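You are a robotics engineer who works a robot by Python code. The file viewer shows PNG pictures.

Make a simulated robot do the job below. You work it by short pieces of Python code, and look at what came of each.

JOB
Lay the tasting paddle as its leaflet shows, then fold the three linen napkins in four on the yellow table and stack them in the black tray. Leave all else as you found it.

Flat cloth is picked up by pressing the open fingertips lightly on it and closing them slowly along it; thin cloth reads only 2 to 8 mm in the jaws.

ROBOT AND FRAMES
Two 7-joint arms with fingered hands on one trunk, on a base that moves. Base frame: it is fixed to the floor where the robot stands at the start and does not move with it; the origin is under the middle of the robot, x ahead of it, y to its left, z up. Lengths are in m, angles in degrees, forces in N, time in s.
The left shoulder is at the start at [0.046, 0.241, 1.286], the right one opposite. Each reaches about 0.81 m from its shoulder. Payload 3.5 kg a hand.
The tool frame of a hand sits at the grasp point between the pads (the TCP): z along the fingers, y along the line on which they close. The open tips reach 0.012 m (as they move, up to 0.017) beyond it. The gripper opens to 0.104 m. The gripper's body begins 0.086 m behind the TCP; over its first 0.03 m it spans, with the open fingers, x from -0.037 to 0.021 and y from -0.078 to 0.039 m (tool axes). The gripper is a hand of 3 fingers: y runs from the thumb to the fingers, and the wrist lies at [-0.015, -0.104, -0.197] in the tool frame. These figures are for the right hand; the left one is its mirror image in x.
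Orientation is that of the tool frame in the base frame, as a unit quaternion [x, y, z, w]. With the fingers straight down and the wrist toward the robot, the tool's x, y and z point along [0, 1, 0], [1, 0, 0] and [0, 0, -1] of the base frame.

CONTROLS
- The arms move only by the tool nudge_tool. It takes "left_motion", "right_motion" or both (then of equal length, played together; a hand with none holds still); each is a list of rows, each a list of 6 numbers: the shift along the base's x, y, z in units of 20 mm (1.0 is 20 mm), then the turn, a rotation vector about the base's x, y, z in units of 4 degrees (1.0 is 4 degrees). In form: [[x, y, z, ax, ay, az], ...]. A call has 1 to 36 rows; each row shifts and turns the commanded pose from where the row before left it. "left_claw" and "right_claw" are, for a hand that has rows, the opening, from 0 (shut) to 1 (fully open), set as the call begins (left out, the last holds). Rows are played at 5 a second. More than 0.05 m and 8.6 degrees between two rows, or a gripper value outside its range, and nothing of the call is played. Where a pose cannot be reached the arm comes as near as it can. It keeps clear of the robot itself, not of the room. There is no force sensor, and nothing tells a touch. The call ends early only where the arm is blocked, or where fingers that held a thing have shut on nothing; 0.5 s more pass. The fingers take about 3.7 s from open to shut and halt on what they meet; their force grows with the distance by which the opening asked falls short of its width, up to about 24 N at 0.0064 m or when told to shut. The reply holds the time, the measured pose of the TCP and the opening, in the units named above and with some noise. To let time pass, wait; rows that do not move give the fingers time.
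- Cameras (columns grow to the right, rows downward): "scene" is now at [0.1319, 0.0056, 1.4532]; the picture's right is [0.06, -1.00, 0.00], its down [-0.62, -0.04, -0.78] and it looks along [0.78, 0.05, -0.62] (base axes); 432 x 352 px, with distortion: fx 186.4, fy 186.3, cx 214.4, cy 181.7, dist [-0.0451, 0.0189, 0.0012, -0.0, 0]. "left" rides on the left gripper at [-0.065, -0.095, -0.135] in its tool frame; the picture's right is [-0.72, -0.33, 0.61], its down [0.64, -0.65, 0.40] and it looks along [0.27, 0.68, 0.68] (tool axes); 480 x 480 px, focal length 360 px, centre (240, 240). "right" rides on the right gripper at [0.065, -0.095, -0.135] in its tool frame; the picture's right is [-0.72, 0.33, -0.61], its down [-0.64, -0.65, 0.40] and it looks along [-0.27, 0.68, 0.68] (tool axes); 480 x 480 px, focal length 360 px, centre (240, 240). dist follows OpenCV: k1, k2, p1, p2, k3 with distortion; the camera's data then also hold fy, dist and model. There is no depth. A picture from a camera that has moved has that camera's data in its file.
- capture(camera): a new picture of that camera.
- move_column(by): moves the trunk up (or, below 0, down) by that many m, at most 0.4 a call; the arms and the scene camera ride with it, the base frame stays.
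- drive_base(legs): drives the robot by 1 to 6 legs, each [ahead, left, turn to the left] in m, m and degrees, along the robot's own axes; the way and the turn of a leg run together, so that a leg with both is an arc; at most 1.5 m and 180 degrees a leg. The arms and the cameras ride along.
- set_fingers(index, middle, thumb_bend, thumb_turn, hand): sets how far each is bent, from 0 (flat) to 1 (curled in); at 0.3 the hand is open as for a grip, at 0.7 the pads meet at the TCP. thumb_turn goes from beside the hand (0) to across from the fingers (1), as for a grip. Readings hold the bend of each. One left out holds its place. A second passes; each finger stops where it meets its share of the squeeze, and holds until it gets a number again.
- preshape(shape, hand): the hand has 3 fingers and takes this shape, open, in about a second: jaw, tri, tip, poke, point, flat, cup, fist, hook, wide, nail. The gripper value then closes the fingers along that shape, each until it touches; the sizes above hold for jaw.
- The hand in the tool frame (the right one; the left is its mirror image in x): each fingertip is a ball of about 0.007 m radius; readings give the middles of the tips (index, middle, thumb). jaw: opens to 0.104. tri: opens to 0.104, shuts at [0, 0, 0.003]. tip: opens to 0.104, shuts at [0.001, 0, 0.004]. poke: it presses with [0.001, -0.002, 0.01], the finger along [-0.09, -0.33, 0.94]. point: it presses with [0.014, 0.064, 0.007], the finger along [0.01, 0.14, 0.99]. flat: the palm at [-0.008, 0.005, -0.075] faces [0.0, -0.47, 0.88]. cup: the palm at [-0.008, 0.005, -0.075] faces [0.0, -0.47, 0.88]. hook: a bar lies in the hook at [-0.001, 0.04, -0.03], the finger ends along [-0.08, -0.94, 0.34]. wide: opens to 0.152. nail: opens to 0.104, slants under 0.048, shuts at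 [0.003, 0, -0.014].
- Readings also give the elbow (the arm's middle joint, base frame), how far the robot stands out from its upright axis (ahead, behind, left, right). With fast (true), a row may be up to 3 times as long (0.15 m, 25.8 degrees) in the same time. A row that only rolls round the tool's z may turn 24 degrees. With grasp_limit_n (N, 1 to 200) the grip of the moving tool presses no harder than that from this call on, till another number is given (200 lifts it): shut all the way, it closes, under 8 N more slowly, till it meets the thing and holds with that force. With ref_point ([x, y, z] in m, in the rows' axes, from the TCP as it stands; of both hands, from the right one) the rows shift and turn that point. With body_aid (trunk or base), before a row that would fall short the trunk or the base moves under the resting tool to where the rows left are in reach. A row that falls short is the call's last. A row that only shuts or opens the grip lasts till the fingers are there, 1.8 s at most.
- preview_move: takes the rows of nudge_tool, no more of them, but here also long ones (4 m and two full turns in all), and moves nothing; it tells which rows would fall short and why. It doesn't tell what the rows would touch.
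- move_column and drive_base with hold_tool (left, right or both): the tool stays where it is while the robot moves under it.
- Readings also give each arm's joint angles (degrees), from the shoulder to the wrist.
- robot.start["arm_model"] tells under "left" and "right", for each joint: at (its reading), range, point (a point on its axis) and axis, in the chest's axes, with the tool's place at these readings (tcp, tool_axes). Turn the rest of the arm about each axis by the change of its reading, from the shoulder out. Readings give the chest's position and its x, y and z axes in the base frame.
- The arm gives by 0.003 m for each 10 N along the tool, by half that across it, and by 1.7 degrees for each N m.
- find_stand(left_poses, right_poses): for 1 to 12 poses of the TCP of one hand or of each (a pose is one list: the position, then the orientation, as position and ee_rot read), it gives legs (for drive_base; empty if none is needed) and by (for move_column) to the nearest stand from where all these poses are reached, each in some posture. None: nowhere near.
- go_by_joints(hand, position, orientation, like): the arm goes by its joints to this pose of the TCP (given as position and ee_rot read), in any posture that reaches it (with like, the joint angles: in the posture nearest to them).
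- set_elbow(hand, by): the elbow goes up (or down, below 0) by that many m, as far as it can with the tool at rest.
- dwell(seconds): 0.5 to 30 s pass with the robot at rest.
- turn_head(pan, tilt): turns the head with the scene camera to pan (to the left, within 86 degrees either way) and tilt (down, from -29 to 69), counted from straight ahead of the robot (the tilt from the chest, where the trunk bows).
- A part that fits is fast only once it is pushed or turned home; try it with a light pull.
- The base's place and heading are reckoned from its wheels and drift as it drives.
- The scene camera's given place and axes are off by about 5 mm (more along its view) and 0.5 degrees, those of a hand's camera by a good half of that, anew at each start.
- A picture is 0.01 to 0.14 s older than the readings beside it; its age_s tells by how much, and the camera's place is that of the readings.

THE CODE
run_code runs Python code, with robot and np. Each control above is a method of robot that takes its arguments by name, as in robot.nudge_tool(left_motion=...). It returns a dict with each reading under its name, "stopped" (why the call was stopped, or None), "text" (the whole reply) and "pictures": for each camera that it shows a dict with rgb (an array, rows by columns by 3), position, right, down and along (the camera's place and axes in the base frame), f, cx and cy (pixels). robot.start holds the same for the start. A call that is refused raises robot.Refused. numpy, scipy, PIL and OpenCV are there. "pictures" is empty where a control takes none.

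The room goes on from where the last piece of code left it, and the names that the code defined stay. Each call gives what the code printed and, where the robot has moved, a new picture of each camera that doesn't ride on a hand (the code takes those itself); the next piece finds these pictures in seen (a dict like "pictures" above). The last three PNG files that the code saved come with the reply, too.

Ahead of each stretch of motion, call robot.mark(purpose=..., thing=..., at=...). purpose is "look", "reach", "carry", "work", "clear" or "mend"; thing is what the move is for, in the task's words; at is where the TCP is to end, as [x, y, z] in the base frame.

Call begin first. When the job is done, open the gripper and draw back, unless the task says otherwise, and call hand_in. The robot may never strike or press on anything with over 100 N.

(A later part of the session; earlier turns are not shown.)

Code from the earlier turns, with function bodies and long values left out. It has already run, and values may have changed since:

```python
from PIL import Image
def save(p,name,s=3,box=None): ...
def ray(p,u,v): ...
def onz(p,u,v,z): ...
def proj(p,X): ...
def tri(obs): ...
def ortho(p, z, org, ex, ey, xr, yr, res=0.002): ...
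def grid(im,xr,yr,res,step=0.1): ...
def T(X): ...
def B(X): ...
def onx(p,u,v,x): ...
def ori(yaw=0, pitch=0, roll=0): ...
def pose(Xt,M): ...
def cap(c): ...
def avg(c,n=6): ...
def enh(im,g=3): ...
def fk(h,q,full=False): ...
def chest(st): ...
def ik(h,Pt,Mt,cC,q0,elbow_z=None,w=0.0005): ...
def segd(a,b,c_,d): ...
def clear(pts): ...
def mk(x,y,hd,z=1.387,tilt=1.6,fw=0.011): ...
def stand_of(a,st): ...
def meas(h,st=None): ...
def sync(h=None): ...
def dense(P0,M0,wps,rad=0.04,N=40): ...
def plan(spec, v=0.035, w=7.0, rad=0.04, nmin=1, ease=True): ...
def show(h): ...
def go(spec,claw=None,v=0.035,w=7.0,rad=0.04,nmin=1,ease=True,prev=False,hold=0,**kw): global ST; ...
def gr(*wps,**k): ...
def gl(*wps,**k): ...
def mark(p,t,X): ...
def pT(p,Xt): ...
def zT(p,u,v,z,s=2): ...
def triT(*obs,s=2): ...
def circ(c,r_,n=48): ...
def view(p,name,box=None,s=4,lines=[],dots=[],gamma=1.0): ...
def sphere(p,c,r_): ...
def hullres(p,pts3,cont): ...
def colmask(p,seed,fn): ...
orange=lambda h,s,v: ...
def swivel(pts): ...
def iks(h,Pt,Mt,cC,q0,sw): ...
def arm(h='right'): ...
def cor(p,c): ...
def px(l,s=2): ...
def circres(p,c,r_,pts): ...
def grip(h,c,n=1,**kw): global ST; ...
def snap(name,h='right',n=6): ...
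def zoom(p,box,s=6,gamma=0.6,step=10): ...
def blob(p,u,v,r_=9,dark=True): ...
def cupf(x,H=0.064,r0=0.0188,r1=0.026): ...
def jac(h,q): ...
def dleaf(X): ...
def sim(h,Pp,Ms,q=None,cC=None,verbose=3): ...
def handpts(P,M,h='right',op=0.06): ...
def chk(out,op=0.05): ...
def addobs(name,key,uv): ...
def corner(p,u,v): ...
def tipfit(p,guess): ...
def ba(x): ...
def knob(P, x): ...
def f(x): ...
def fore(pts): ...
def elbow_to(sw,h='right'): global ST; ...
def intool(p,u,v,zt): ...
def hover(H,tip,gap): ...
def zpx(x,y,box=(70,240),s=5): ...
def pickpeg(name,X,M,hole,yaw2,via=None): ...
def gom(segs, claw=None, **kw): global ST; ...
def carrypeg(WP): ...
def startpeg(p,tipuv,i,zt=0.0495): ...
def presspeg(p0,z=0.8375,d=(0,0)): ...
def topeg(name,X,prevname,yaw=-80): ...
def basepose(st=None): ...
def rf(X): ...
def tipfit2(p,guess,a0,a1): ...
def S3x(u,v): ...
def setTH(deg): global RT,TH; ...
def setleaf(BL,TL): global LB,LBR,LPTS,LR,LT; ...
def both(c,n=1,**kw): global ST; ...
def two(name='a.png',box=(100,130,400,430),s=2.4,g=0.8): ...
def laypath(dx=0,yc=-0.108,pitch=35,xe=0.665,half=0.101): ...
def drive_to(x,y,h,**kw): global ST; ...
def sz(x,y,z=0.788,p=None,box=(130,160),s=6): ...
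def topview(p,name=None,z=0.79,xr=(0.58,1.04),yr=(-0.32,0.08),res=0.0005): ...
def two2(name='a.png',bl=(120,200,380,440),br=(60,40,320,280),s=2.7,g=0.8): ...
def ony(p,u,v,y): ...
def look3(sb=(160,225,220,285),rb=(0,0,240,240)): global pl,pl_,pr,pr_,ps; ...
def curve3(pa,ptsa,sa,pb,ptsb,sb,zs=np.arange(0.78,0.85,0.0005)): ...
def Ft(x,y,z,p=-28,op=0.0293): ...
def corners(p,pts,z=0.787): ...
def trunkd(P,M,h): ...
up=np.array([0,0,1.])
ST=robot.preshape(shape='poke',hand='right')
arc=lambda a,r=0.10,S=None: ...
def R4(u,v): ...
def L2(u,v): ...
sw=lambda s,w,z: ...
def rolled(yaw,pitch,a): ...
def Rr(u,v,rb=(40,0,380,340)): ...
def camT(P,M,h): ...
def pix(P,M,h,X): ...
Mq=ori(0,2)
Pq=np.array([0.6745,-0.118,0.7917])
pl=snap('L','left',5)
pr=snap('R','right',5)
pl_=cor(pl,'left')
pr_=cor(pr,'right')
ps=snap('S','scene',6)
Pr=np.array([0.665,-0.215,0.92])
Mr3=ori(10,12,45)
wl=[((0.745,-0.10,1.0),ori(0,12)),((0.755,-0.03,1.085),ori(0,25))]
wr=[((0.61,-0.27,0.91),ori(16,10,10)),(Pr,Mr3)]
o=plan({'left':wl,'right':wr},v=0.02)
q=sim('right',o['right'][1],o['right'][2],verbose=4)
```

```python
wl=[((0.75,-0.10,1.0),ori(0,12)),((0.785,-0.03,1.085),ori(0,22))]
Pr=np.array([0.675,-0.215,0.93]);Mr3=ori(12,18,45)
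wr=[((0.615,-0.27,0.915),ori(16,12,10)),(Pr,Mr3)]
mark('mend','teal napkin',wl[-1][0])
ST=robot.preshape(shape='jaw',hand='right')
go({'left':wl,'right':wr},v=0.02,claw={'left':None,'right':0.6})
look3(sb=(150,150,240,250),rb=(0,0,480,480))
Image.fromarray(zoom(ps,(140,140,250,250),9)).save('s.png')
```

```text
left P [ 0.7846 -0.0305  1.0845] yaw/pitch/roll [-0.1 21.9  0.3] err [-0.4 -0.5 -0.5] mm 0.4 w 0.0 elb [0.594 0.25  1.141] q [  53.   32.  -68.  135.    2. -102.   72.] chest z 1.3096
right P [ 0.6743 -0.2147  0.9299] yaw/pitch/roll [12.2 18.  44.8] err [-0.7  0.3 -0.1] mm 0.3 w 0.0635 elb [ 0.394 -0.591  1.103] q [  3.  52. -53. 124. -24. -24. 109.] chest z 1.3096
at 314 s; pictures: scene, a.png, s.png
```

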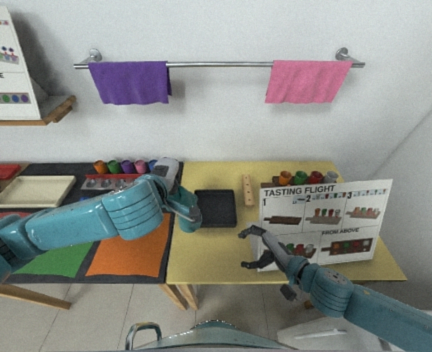

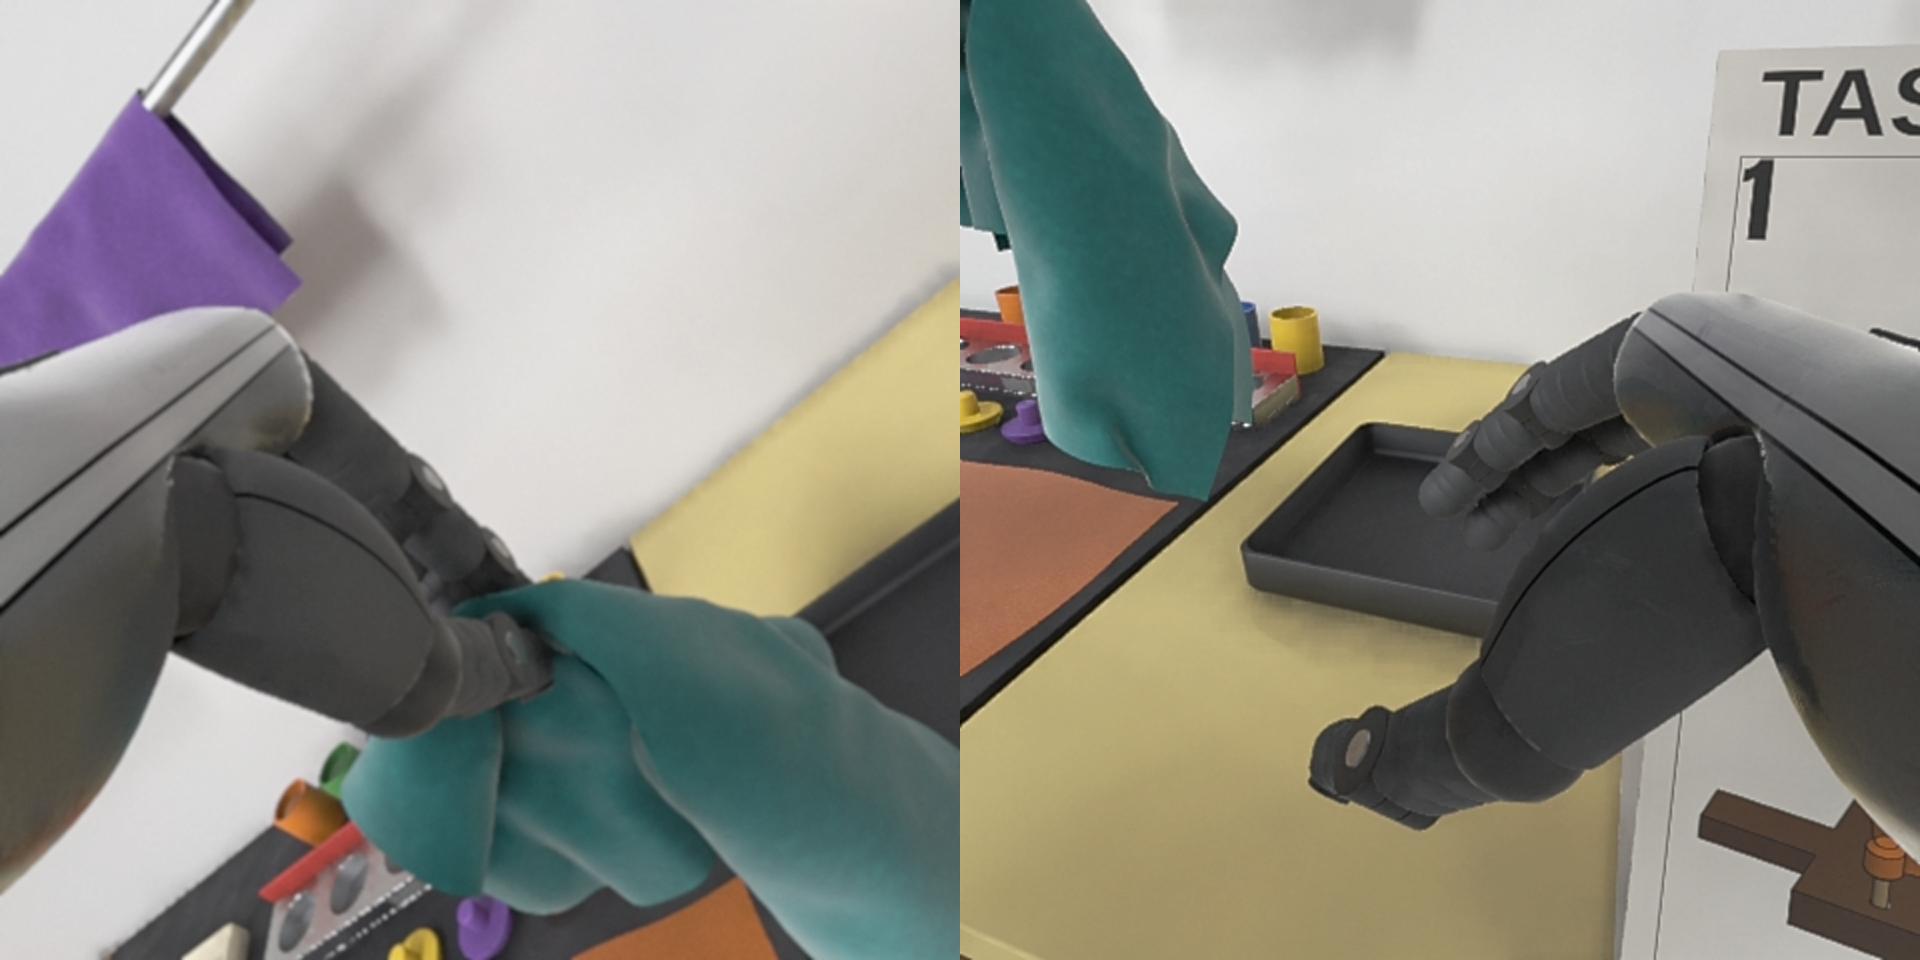

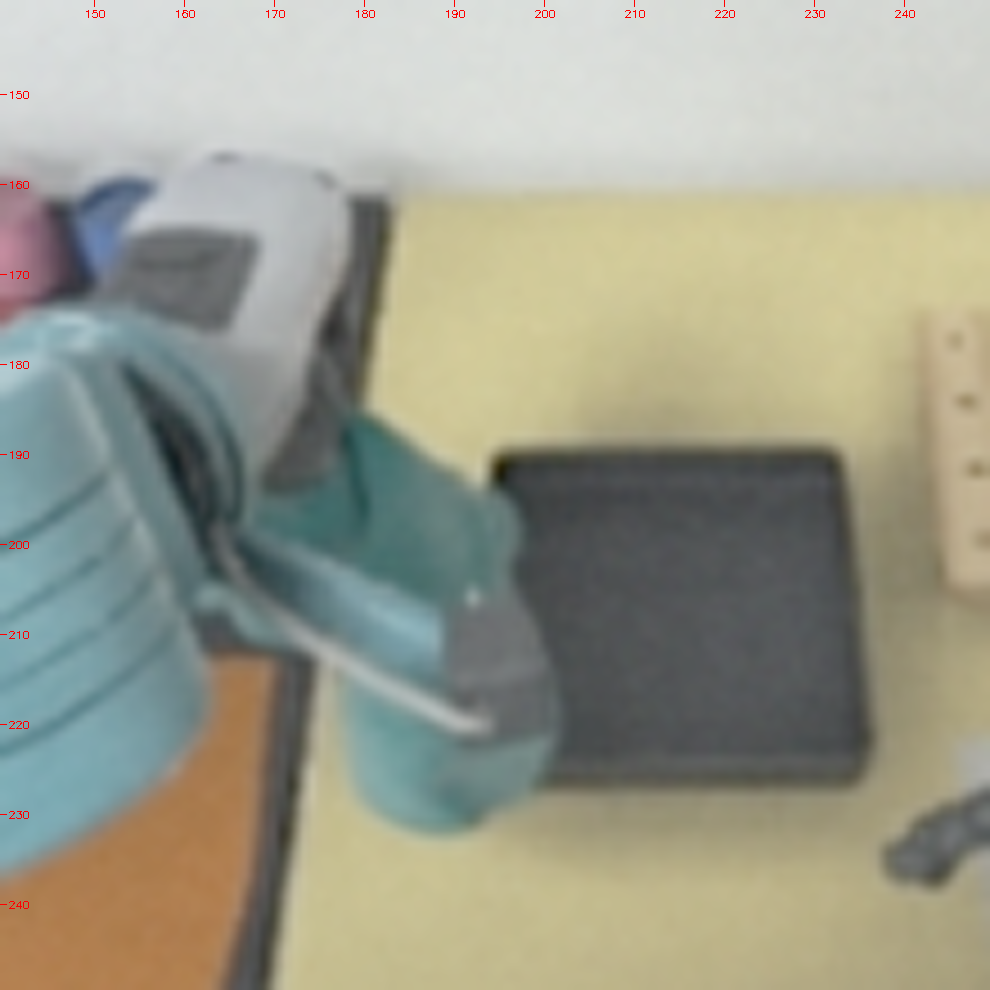

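```python
def hs(yaw,t=0,h='right'):
    a,t=np.radians(yaw),np.radians(t);z=np.array([np.cos(a)*np.cos(t),np.sin(a)*np.cos(t),-np.sin(t)])
    x=up-(up@z)*z;x/=np.linalg.norm(x)
    if h=='left': x=-x
    return np.array([x,np.cross(z,x),z]).T
def foreclear(h,q,cC=None):
    c,C=cC or chest(ST);P,M,pts=fk(h,q,True);pts=(C@pts.T).T+c;fa=np.linspace(pts[3],pts[5],12);b0,_=basepose()
    return np.linalg.norm(fa[:,:2]-b0[:2],axis=1).min().round(3),pts[3].round(3),pts[5].round(3)
X,e=tri([(pr_,*L2(1040-960,435)),(ps,183,231)]);print('U front',T(X).round(3),e)
for x in (0.76,0.78,0.80,0.82,0.84): print(onx(pr_,*L2(1208-960,497),x).round(3),onx(pr_,*L2(1250-960,422),x).round(3),pT(ps,onx(pr_,*L2(1208-960,497),x)).round(),pT(ps,onx(pr_,*L2(1250-960,422),x)).round())
wl=[((0.87,-0.085,1.14),ori(20,25))];wr=[((0.765,-0.14,0.96),hs(32,10))]
o=plan({'left':wl,'right':wr},v=0.02)
ql=sim('left',o['left'][1],o['left'][2],verbose=4);q=sim('right',o['right'][1],o['right'][2],verbose=4);print(foreclear('right',q),foreclear('left',ql))
q=sim('right',[np.array([0.85,-0.10,0.96])],[hs(32,10)],q=q);print(foreclear('right',q))
```

```text
U front [ 0.735 -0.032  0.923] [0.0004, 0.0004]
[ 0.76  -0.086  0.889] [ 0.76  -0.113  0.927] [201. 229.] [209. 223.]
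[ 0.78  -0.069  0.874] [ 0.78  -0.099  0.916] [196. 225.] [205. 219.]
[ 0.8   -0.052  0.86 ] [ 0.8   -0.084  0.905] [192. 223.] [201. 216.]
[ 0.82  -0.035  0.845] [ 0.82  -0.07   0.895] [189. 220.] [197. 213.]
[ 0.84  -0.018  0.831] [ 0.84  -0.056  0.884] [185. 217.] [194. 210.]
0 [ 0.785 -0.03   1.085] [  53.   32.  -68.  135.    2. -101.   72.] err 0.000 sw -61 elb [0.59 0.25 1.14] leaf: fore 0.376 hand 0.243 cam 0.279
4 [ 0.816 -0.05   1.105] [  57.   23.  -68.  126.    1. -108.   73.] err 0.000 sw -58 elb [0.62 0.2  1.15] leaf: fore 0.344 hand 0.226 cam 0.245
8 [ 0.85  -0.072  1.127] [  62.   13.  -67.  113.   -2. -113.   74.] err 0.000 sw -57 elb [0.64 0.15 1.16] leaf: fore 0.313 hand 0.216 cam 0.217
11 [ 0.87  -0.085  1.14 ] [  65.    8.  -67.  105.   -3. -114.   75.] err 0.000 sw -57 elb [0.65 0.13 1.17] leaf: fore 0.299 hand 0.215 cam 0.209
0 [ 0.675 -0.215  0.93 ] [  3.  51. -53. 124. -24. -24. 109.] err 0.000 sw 67 elb [ 0.39 -0.59  1.1 ] leaf: fore 0.227 hand 0.084 cam 0.229
4 [ 0.708 -0.188  0.941] [-12.  28. -38. 119. -44. -25. 120.] err 0.000 sw 24 elb [ 0.33 -0.5   1.04] leaf: fore 0.224 hand 0.093 cam 0.221
8 [ 0.744 -0.157  0.953] [-24. -10. -22. 107. -87. -13. 145.] err 0.000 sw -35 elb [ 0.27 -0.3   1.03] leaf: fore 0.220 hand 0.114 cam 0.223
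11 [ 0.765 -0.14   0.96 ] [ -19.  -17.  -26.   98. -109.  -27.  172.] err 0.000 sw -40 elb [ 0.29 -0.27  1.04] leaf: fore 0.232 hand 0.129 cam 0.231
(np.float64(0.112), array([ 0.293, -0.27 ,  1.036]), array([ 0.543, -0.156,  0.979])) (np.float64(0.353), array([0.653, 0.126, 1.175]), array([ 0.697, -0.132,  1.275]))
0 [ 0.85 -0.1   0.96] [  -1.  -23.  -22.   79. -108.  -30.  172.] err 0.002 sw -32 elb [ 0.38 -0.24  1.03] leaf: fore 0.201 hand 0.163 cam 0.213
(np.float64(0.124), array([ 0.383, -0.241,  1.034]), array([ 0.628, -0.117,  0.978]))
at 314 s; pictures: none, as the robot has not moved
```

```python
wl=[((0.86,-0.06,1.13),ori(-85,20))];wr=[((0.74,-0.17,0.95),hs(35,15))]
o=plan({'left':wl,'right':wr},v=0.02)
ql=sim('left',o['left'][1],o['left'][2],verbose=5)
for P,M in ((np.array([0.83,-0.10,0.94]),hs(35,15)),(np.array([0.83,-0.10,0.94]),hs(45,25)),(np.array([0.76,-0.16,0.96]),hs(45,25))):
  for s_ in (20,40,60,80):
    q,e,er,pts=iks('right',P,M,chest(ST),ST['right_joint angles'],s_);print(s_,q.round(),np.round(e,3),np.round(er,2),foreclear('right',q))
go({'left':wl,'right':wr},v=0.02,prev=True);
```

```text
0 [ 0.785 -0.03   1.085] [  53.   32.  -68.  135.    2. -101.   72.] err 0.000 sw -61 elb [0.59 0.25 1.14] leaf: fore 0.376 hand 0.243 cam 0.279
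5 [ 0.812 -0.041  1.101] [ 59.  47. -64. 129.  29. -62.  50.] err 0.000 sw -70 elb [0.58 0.31 1.19] leaf: fore 0.412 hand 0.234 cam 0.325
10 [ 0.841 -0.052  1.119] [ 74.  47. -72. 105.  89. -40. -13.] err 0.000 sw -78 elb [0.6  0.31 1.24] leaf: fore 0.437 hand 0.230 cam 0.365
14 [ 0.86 -0.06  1.13] [ 76.  36. -67.  81. 116. -60. -52.] err 0.000 sw -71 elb [0.63 0.27 1.24] leaf: fore 0.447 hand 0.230 cam 0.386
20 [ 18.   3. -62.  83. -64. -63. 168.] 0.0 0.0 (np.float64(0.233), array([ 0.466, -0.362,  1.018]), array([ 0.611, -0.126,  0.976]))
40 [ 21.   5. -67.  83. -61. -66. 170.] 0.0 0.01 (np.float64(0.241), array([ 0.481, -0.37 ,  1.023]), array([ 0.611, -0.126,  0.976]))
60 [ 21.   5. -67.  83. -61. -67. 170.] 0.0 0.03 (np.float64(0.241), array([ 0.481, -0.37 ,  1.023]), array([ 0.611, -0.126,  0.976]))
80 [ 21.   5. -67.  83. -61. -67. 170.] 0.0 0.05 (np.float64(0.241), array([ 0.482, -0.37 ,  1.023]), array([ 0.611, -0.126,  0.977]))
20 [ 16.   7. -56.  93. -48. -55. 144.] 0.0 0.0 (np.float64(0.251), array([ 0.461, -0.384,  1.017]), array([ 0.625, -0.157,  1.01 ]))
40 [ 29.  13. -72.  93. -41. -65. 156.] 0.0 0.0 (np.float64(0.276), array([ 0.515, -0.413,  1.041]), array([ 0.625, -0.157,  1.01 ]))
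60 [ 43.  15. -90.  93. -32. -74. 169.] 0.0 0.0 (np.float64(0.287), array([ 0.568, -0.423,  1.078]), array([ 0.625, -0.157,  1.01 ]))
80 [ 44.  15. -91.  93. -31. -75. 170.] 0.0 0.01 (np.float64(0.288), array([ 0.572, -0.423,  1.081]), array([ 0.625, -0.157,  1.01 ]))
20 [  5.  20. -55. 114. -48. -59. 141.] 0.0 0.0 (np.float64(0.232), array([ 0.402, -0.451,  1.018]), array([ 0.555, -0.217,  1.03 ]))
40 [ 21.  27. -73. 114. -44. -72. 154.] 0.0 0.0 (np.float64(0.236), array([ 0.469, -0.483,  1.043]), array([ 0.555, -0.217,  1.03 ]))
60 [ 39.  29. -93. 114. -37. -83. 168.] 0.0 0.0 (np.float64(0.236), array([ 0.537, -0.492,  1.081]), array([ 0.555, -0.217,  1.03 ]))
80 [ 42.  29. -97. 114. -36. -84. 170.] 0.0 0.01 (np.float64(0.236), array([ 0.548, -0.491,  1.088]), array([ 0.555, -0.217,  1.03 ]))
14 every row is in reach
left fingertips at the last pose, as now bent (base frame): [[0.743, 0.432, 1.126], [0.755, 0.442, 1.127], [0.739, 0.446, 1.122]]
right fingertips at the last pose, as now bent (base frame): [[0.743, 0.271, 0.955], [0.742, 0.266, 0.938], [0.67, 0.295, 0.949]]
at 314 s; pictures: scene
```

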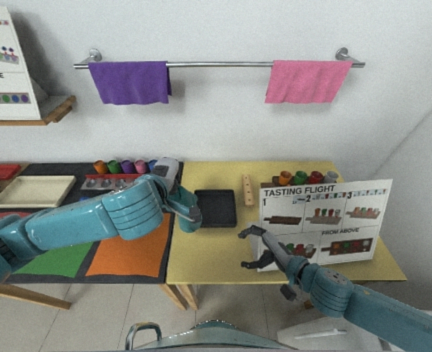

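```python
mark('mend','teal napkin',(0.86,-0.06,1.13))
gl(((0.86,-0.06,1.13),ori(-85,15)),v=0.02)
robot.dwell(seconds=0.5)
look3(sb=(150,140,250,240),rb=(0,0,480,480))
Image.fromarray(zoom(ps,(150,140,250,240),10)).save('s.png');prA=pr_;psA=ps
```

```text
left P [ 0.8609 -0.0604  1.129 ] yaw/pitch/roll [-85.   15.2   0.2] err [ 0.9 -0.4 -1. ] mm 0.3 w 0.0 elb [0.64  0.255 1.24 ] q [ 76.  33. -64.  80. 109. -64. -48.] chest z 1.3091
at 319 s; pictures: scene, a.png, s.png
```

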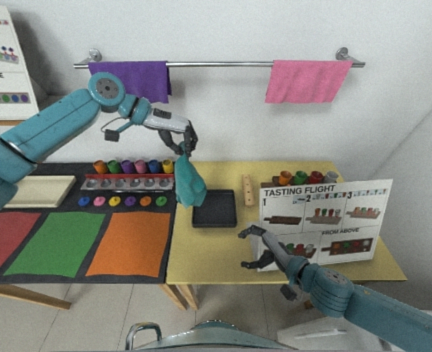

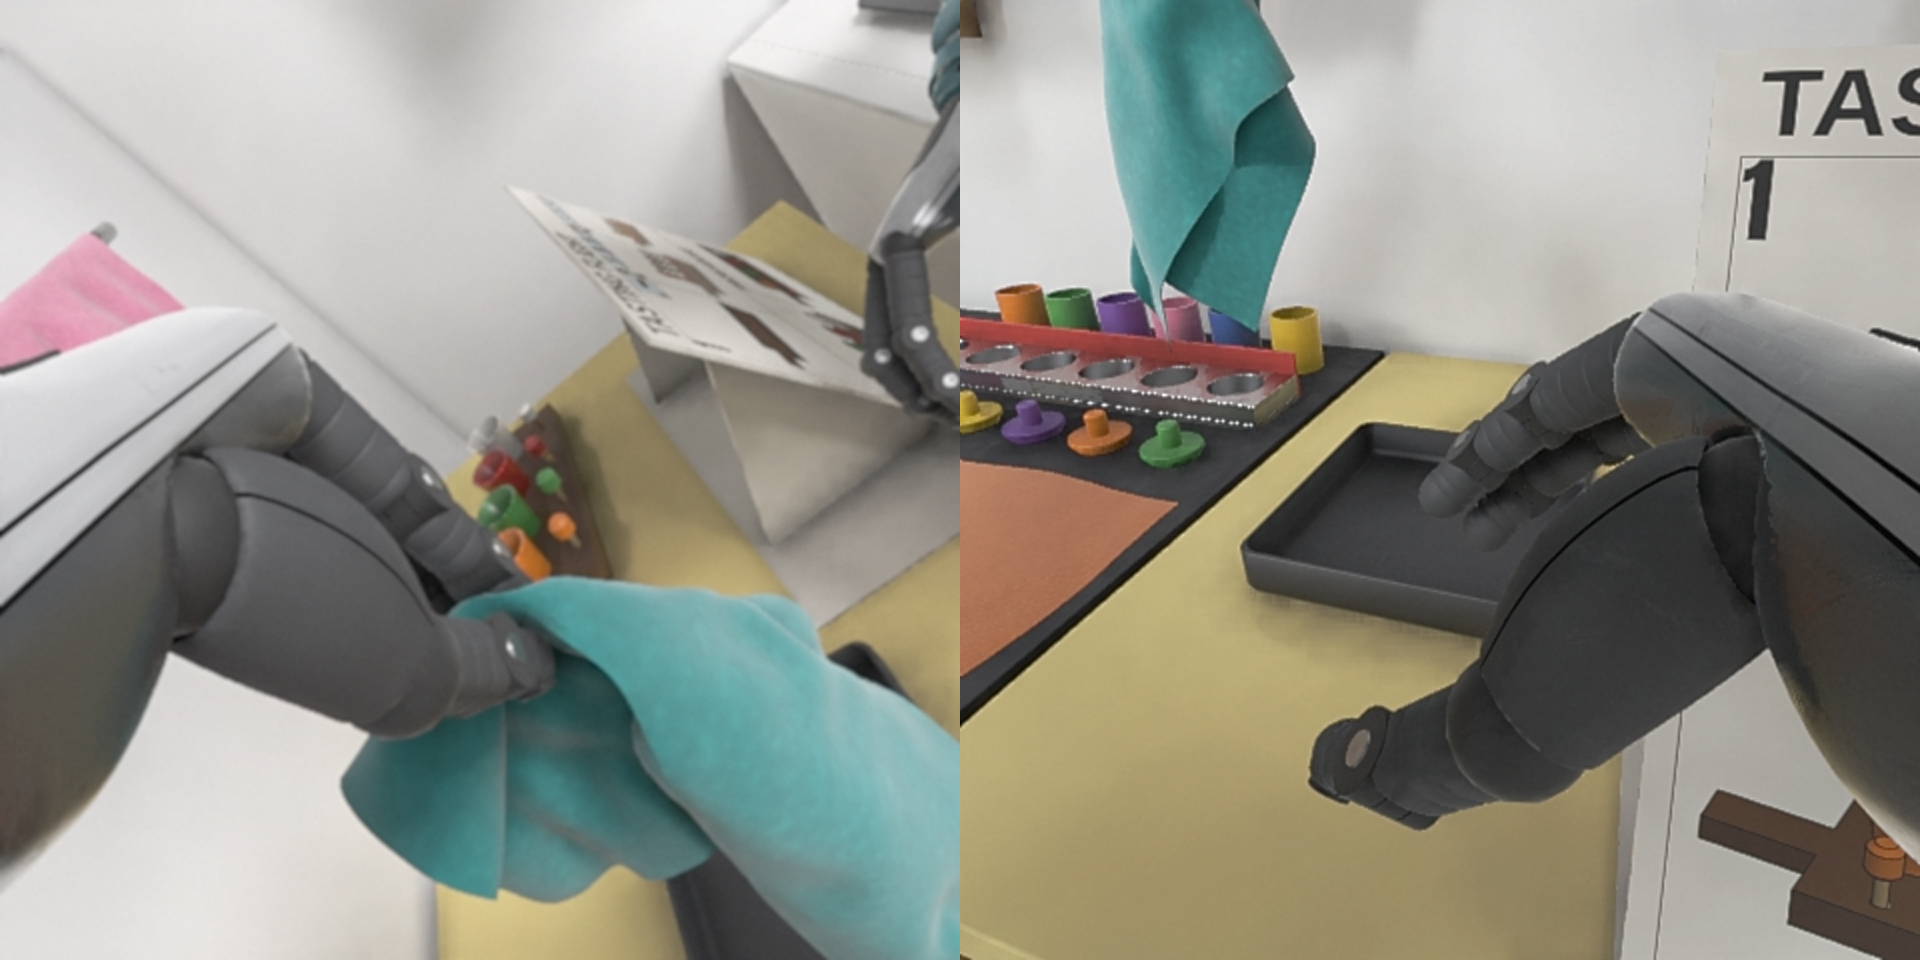

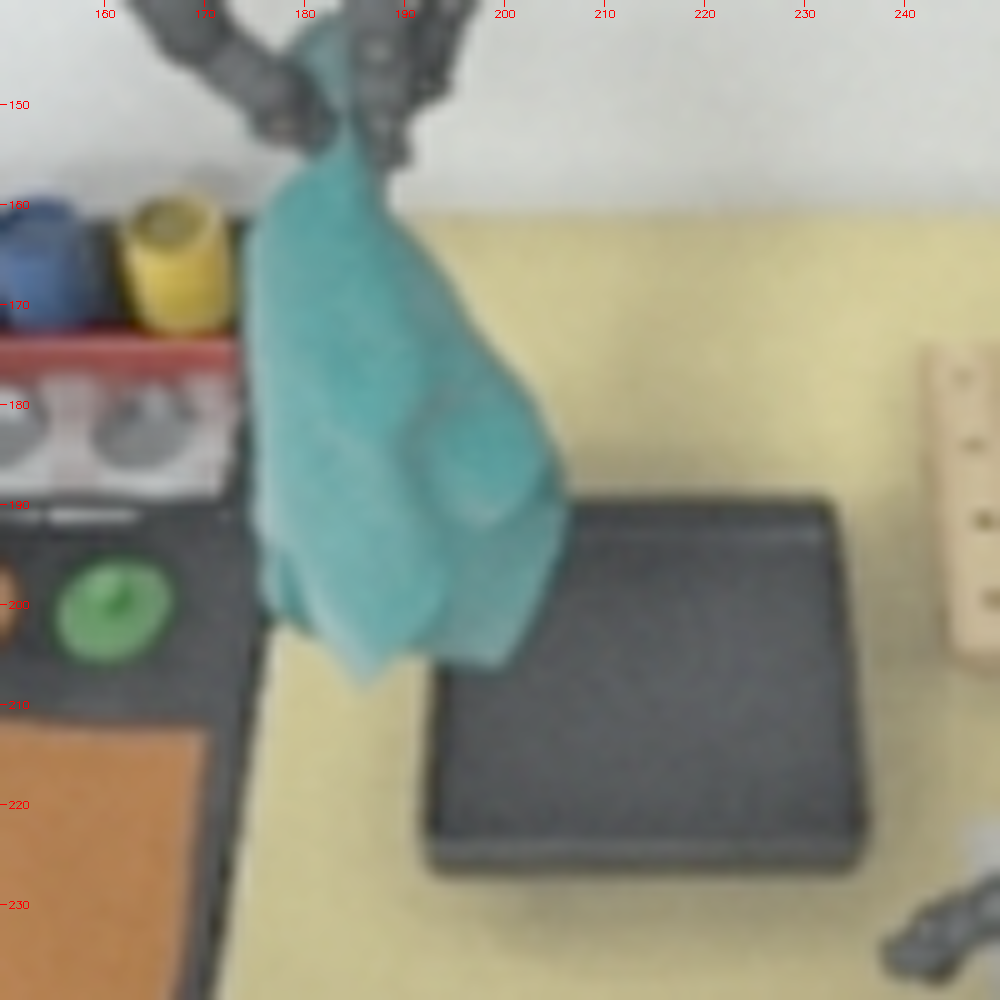

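```python
pr=snap('R','right',5);prA=cor(pr,'right');psA=snap('S','scene',8)
Image.fromarray(zoom(prA,(70,60,190,190),8,gamma=0.9)).save('a.png')
Image.fromarray(zoom(psA,(170,175,215,215),20,gamma=0.9)).save('s.png')
for nm,a,b in (('L1',L2(1168-960,345),(186,208.5)),('L2',L2(1258-960,330),(200,206)),('L1e',L2(1235-960,175),(194,198)),('L2e',L2(1315-960,150),(206,190))):
    X,e=tri([(prA,*a),(psA,*b)]);print(nm,T(X).round(4),e)
```

```text
L1 [ 0.8123 -0.0362  0.9333] [0.0008, 0.0008]
L2 [ 0.8155 -0.0843  0.9434] [0.0012, 0.0012]
L1e [ 0.8103 -0.0772  1.005 ] [0.0109, 0.0109]
L2e [ 0.8292 -0.1101  1.0145] [0.0056, 0.0056]
at 319 s; pictures: a.png, s.png
```

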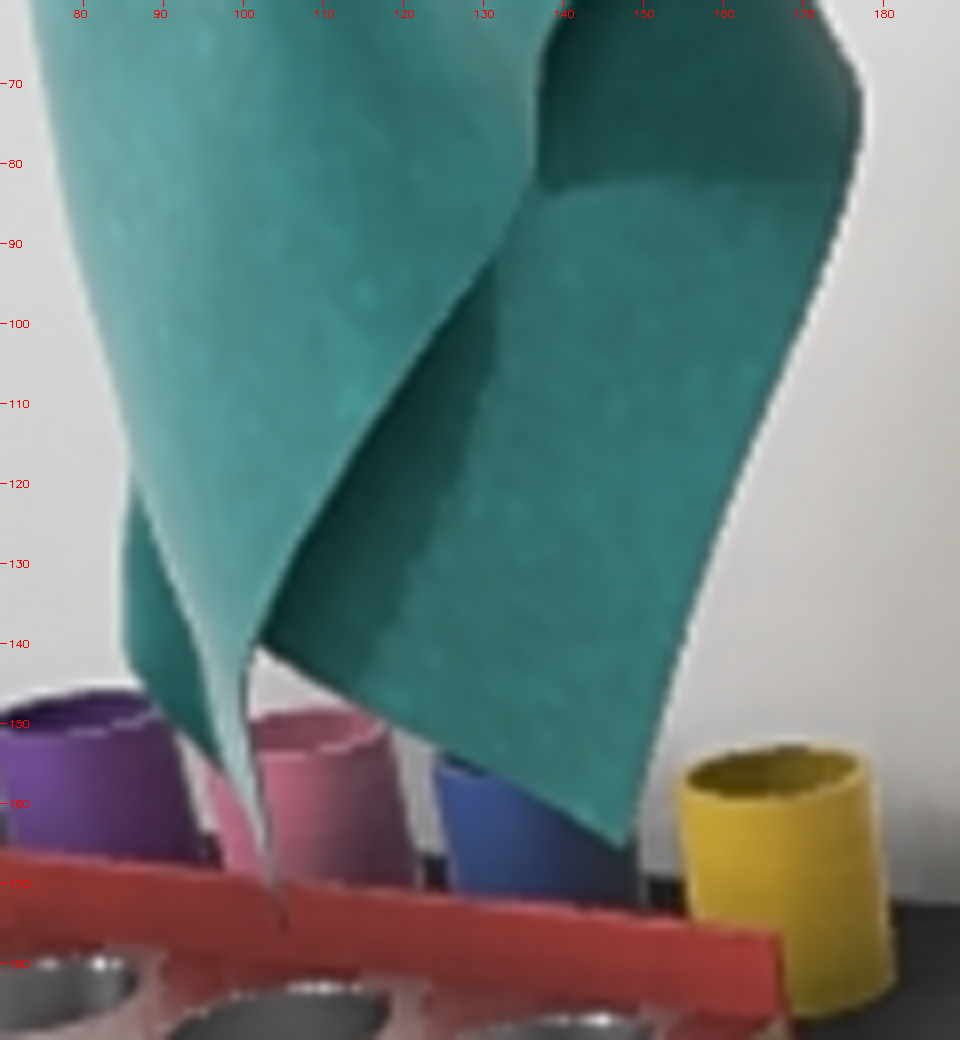

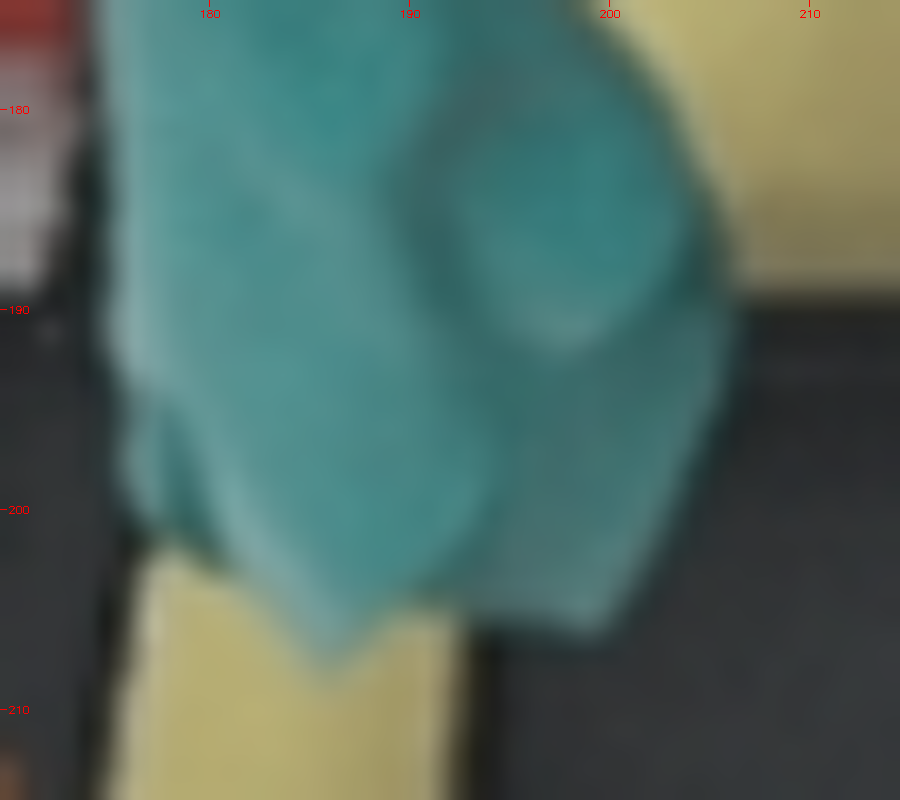

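```python
Mh=hs(68,22);Pg=np.array([0.818,-0.070,0.962]);Pp=Pg-0.055*Mh[:,2]
wr=[((0.74,-0.175,0.965),hs(45,30)),(Pp,Mh)]
o=plan({'right':wr},v=0.02);q=sim('right',o['right'][1],o['right'][2],verbose=3);print(foreclear('right',q))
go({'right':wr},v=0.02,prev=True);
```

```text
0 [ 0.675 -0.215  0.93 ] [  3.  51. -53. 124. -24. -24. 109.] err 0.000 sw 67 elb [ 0.39 -0.59  1.1 ] leaf: fore 0.227 hand 0.084 cam 0.229
3 [ 0.698 -0.201  0.942] [ -4.  40. -47. 125. -30. -36. 114.] err 0.000 sw 43 elb [ 0.37 -0.55  1.06] leaf: fore 0.236 hand 0.086 cam 0.225
6 [ 0.725 -0.184  0.956] [ -7.  23. -43. 124. -39. -48. 119.] err 0.000 sw 15 elb [ 0.35 -0.47  1.02] leaf: fore 0.241 hand 0.093 cam 0.224
9 [ 0.757 -0.158  0.97 ] [ -3.  16. -43. 119. -37. -49. 120.] err 0.000 sw 11 elb [ 0.37 -0.43  1.01] leaf: fore 0.223 hand 0.109 cam 0.213
12 [ 0.794 -0.122  0.981] [ 11.  21. -46. 110. -19. -35. 117.] err 0.000 sw 28 elb [ 0.44 -0.46  1.02] leaf: fore 0.168 hand 0.113 cam 0.182
13 [ 0.799 -0.117  0.983] [ 13.  22. -47. 109. -17. -34. 117.] err 0.000 sw 30 elb [ 0.44 -0.46  1.03] leaf: fore 0.161 hand 0.111 cam 0.178
(np.float64(0.303), array([ 0.445, -0.461,  1.027]), array([ 0.631, -0.253,  1.042]))
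13 every row is in reach
right fingertips at the last pose, as now bent (base frame): [[0.76, 0.37, 0.986], [0.762, 0.364, 0.97], [0.685, 0.35, 0.981]]
at 319 s; pictures: scene
```

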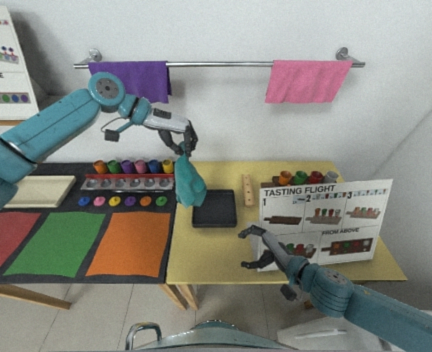

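```python
Mh=hs(68,18);Pp=Pg-0.06*Mh[:,2]
wr=[((0.74,-0.18,0.96),hs(45,28)),(Pp,Mh)]
mark('mend','corner of the teal napkin',Pg)
gr(*wr,v=0.02,claw=0.33)
pr=snap('R','right',4);pr_=cor(pr,'right')
Image.fromarray(view(pr_,None,None,2.2,dots=[np.array([[0.8155,-0.0843,0.9434],[0.8123,-0.0362,0.9333],Pg])],gamma=0.8)).save('a.png')
```

```text
right P [ 0.7964 -0.1229  0.9795] yaw/pitch/roll [-22.6  -0.3  71.8] err [-0.2 -0.  -1. ] mm 0.4 w 0.0346 elb [ 0.433 -0.463  1.026] q [ 10.  22. -46. 107. -22. -28. 123.] chest z 1.3104
at 322 s; pictures: scene, a.png
```

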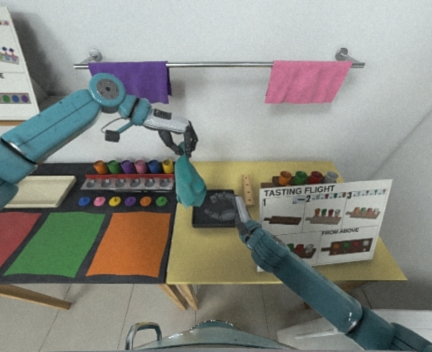

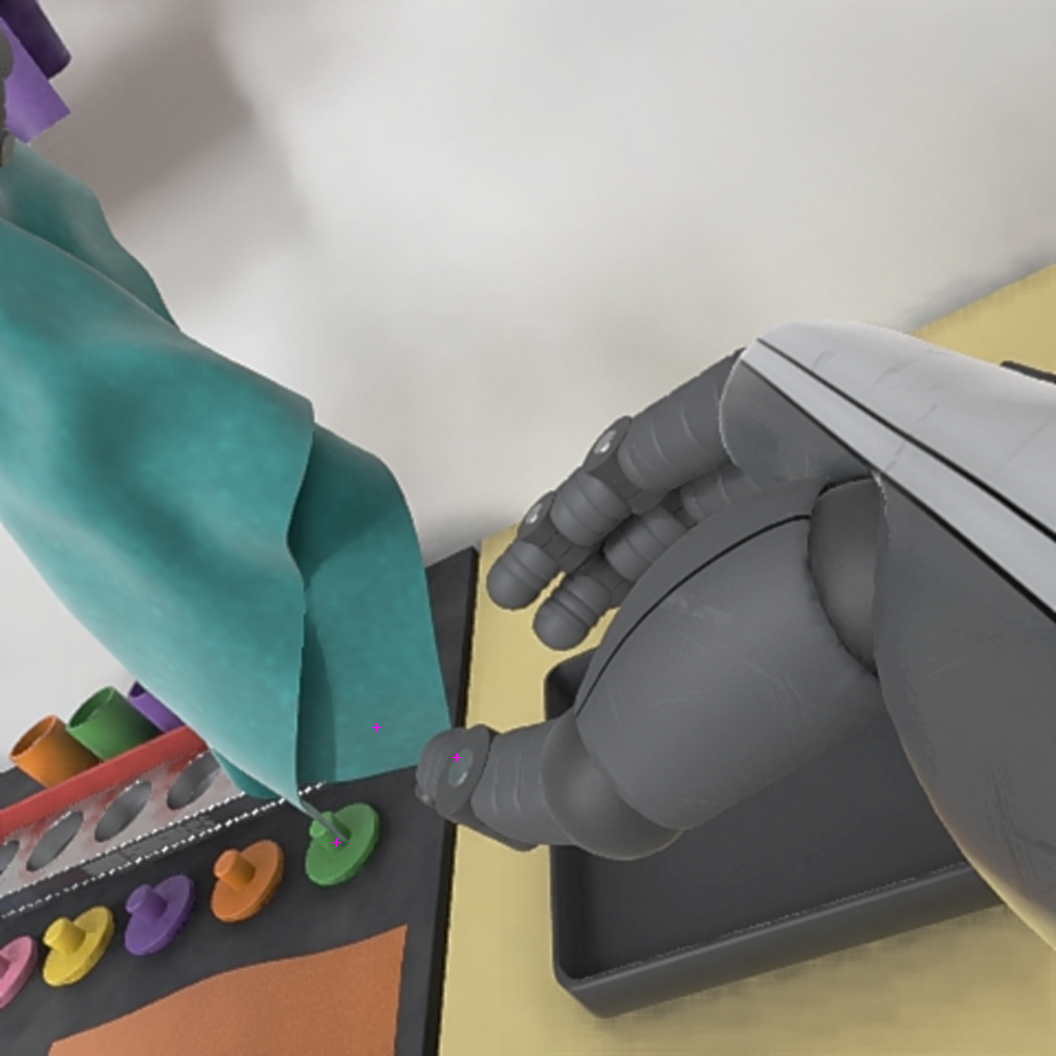

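```python
def plane_of(p,a,b):
    o,d1=ray(p,*a);_,d2=ray(p,*b);return T(np.cross(d1,d2))
sB=lambda u,v:((u+.5)/2.2-.5,(v+.5)/2.2-.5)
d1=np.cross(plane_of(prA,(148,165.5),(112,145.5)),plane_of(pr_,sB(415,766),sB(320,783)));d1/=np.linalg.norm(d1)*np.sign(d1[1])
d2=np.cross(plane_of(prA,(148,165.5),(158,128)),plane_of(pr_,sB(450,725),sB(432,610)));d2/=np.linalg.norm(d2)*np.sign(d2[2])
print(d1.round(2),d2.round(2),d1@d2,np.cross(d1,d2).round(2),Mh[:,1].round(2))
Cn=np.array([0.8155,-0.0843,0.9434]);print(Cn+0.016*d1+0.020*d2)
```

```text
[-0.31  0.77  0.56] [-0.1  -0.46  0.88] 0.17897249992543576 [0.93 0.22 0.22] [ 0.93 -0.37  0.  ]
[ 0.8084 -0.0812  0.9701]
at 322 s; pictures: none, as the robot has not moved
```

```python
Pg=np.array([0.814,-0.077,0.962])
mark('mend','corner of the teal napkin',Pg)
gr((Pg,Mh),v=0.014)
grip('right',0,grasp_limit_n=12)
look3(rb=(0,0,480,480))
Image.fromarray(zoom(ps,(160,150,250,240),10)).save('s.png')
```

```text
right P [ 0.8136 -0.0765  0.9613] yaw/pitch/roll [-22.4  -0.1  71.8] err [-0.4  0.5 -0.7] mm 0.4 w 0.0346 elb [ 0.444 -0.41   1.016] q [ 12.  12. -46.  96. -27. -25. 121.] chest z 1.3104
None t 325.7 [[0.0063, 0.0046, 0.0047], [-0.0114, -0.0006, 0.0046], [-0.0014, -0.0063, 0.0036]] [0.69, 0.72, 0.7, 1.0]
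right P [ 0.8135 -0.0767  0.9612] yaw/pitch/roll [-22.4  -0.1  71.8] err [-0.5  0.3 -0.8] mm 0.4 w 0.0 elb [ 0.444 -0.41   1.016] q [ 12.  12. -46.  96. -27. -25. 121.] chest z 1.3104
at 326 s; pictures: scene, a.png, s.png
```

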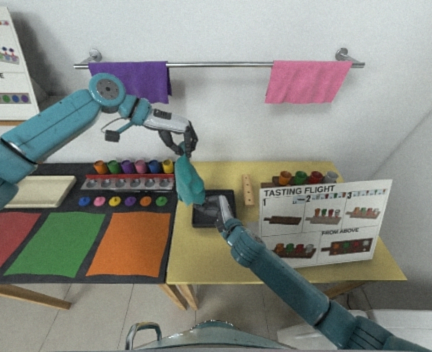

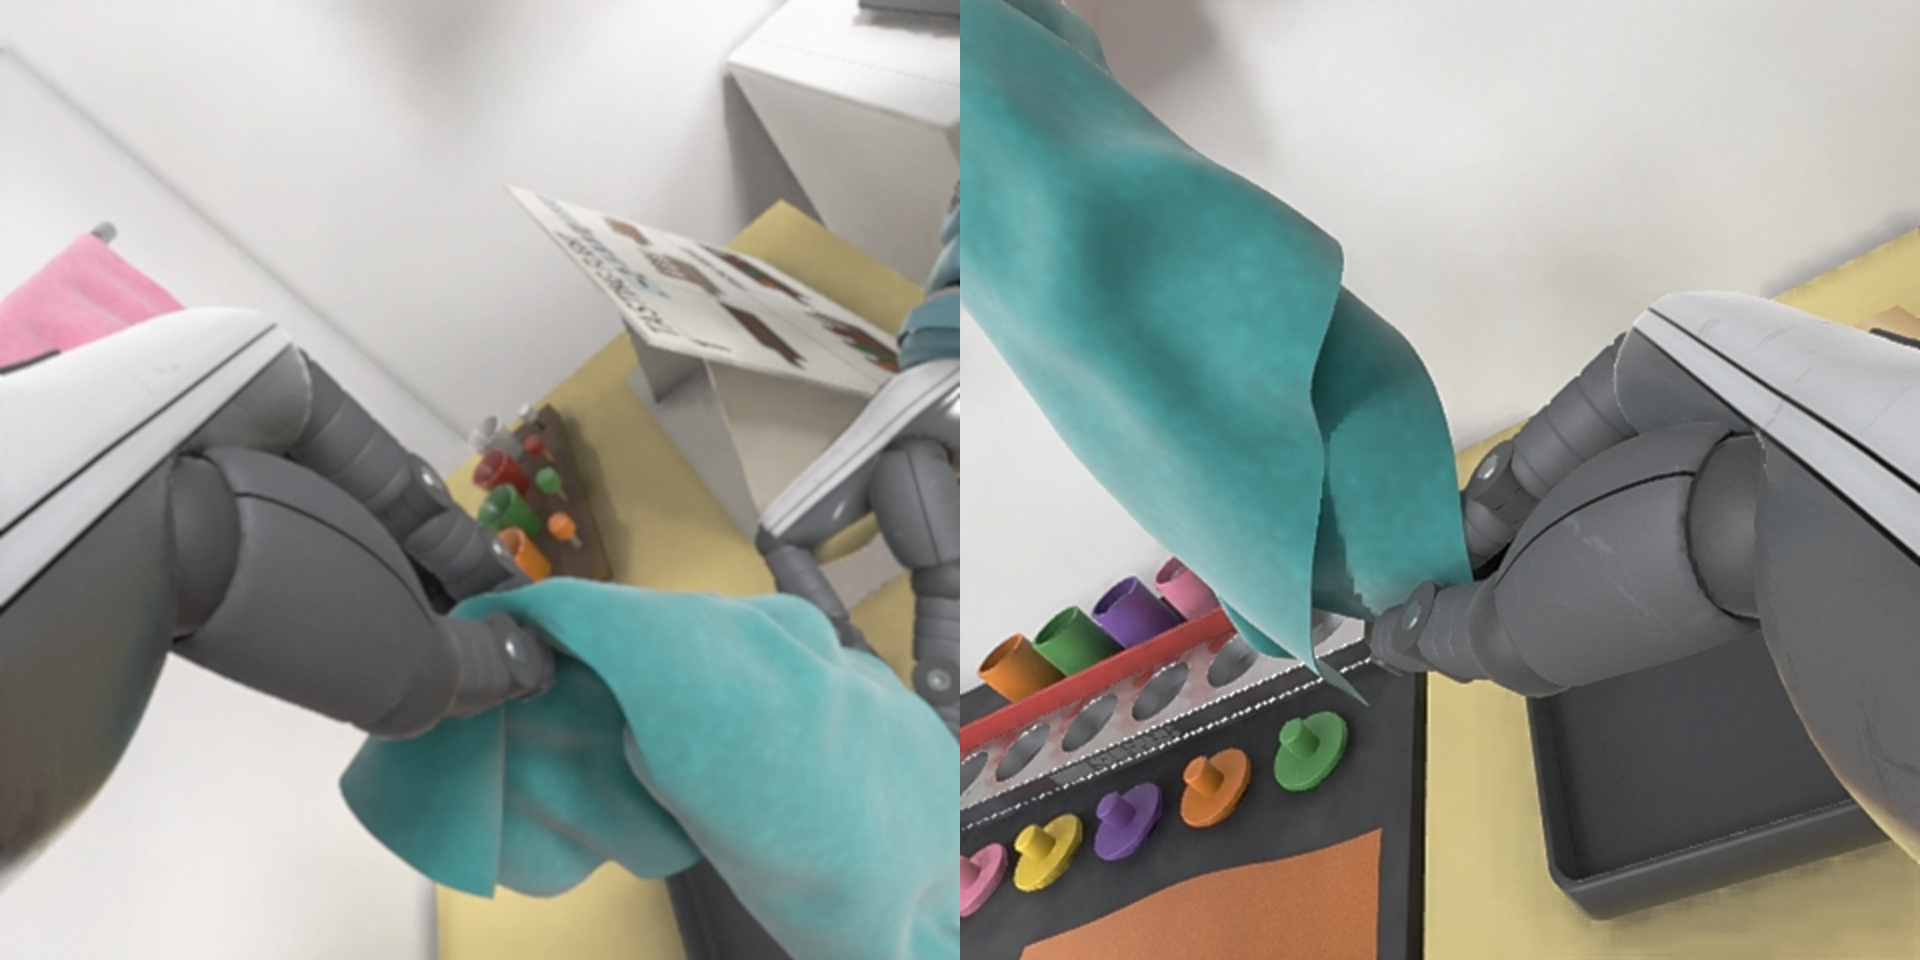

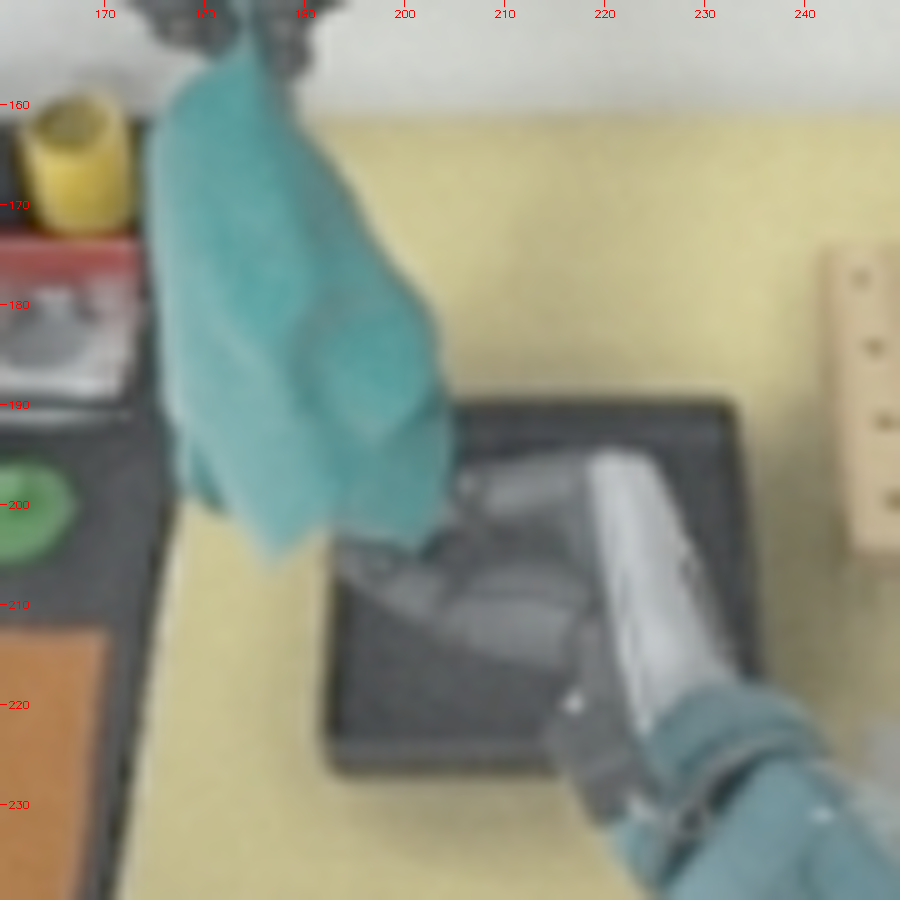

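```python
P,M=meas('right');tp=P+np.array(ST['right_fingertips'])@M.T
pr=snap('R','right',6);pr_=cor(pr,'right')
mid=(tp[0]+tp[2])/2
Image.fromarray(view(pr_,None,(160,230,300,370),8,dots=[np.vstack([tp,mid])],gamma=0.6)).save('a.png')
print(tp.round(4))
# edges in the plane through the pinch, normal = tool y
n=M[:,1]
for nm,uv in dict(b1=(178,303),b2=(190,307),b3=(203,309),f1=(252,262),f2=(255,288),f3=(247,230)).items():
    o,d=ray(pr_,*uv);o=T(o);d=T(d);X=o+d*((mid-o)@n)/(d@n);print(nm,((X-mid)@M).round(4))
```

```text
[[ 0.8203 -0.0725  0.9657]
 [ 0.8133 -0.0757  0.9489]
 [ 0.8089 -0.0715  0.9587]]
b1 [0.0126 0.     0.0245]
b2 [ 0.007  -0.      0.0204]
b3 [0.0023 0.     0.0142]
f1 [ 0.0119  0.     -0.0367]
f2 [-0.0002 -0.     -0.0253]
f3 [ 0.025   0.     -0.0483]
at 326 s; pictures: a.png
```

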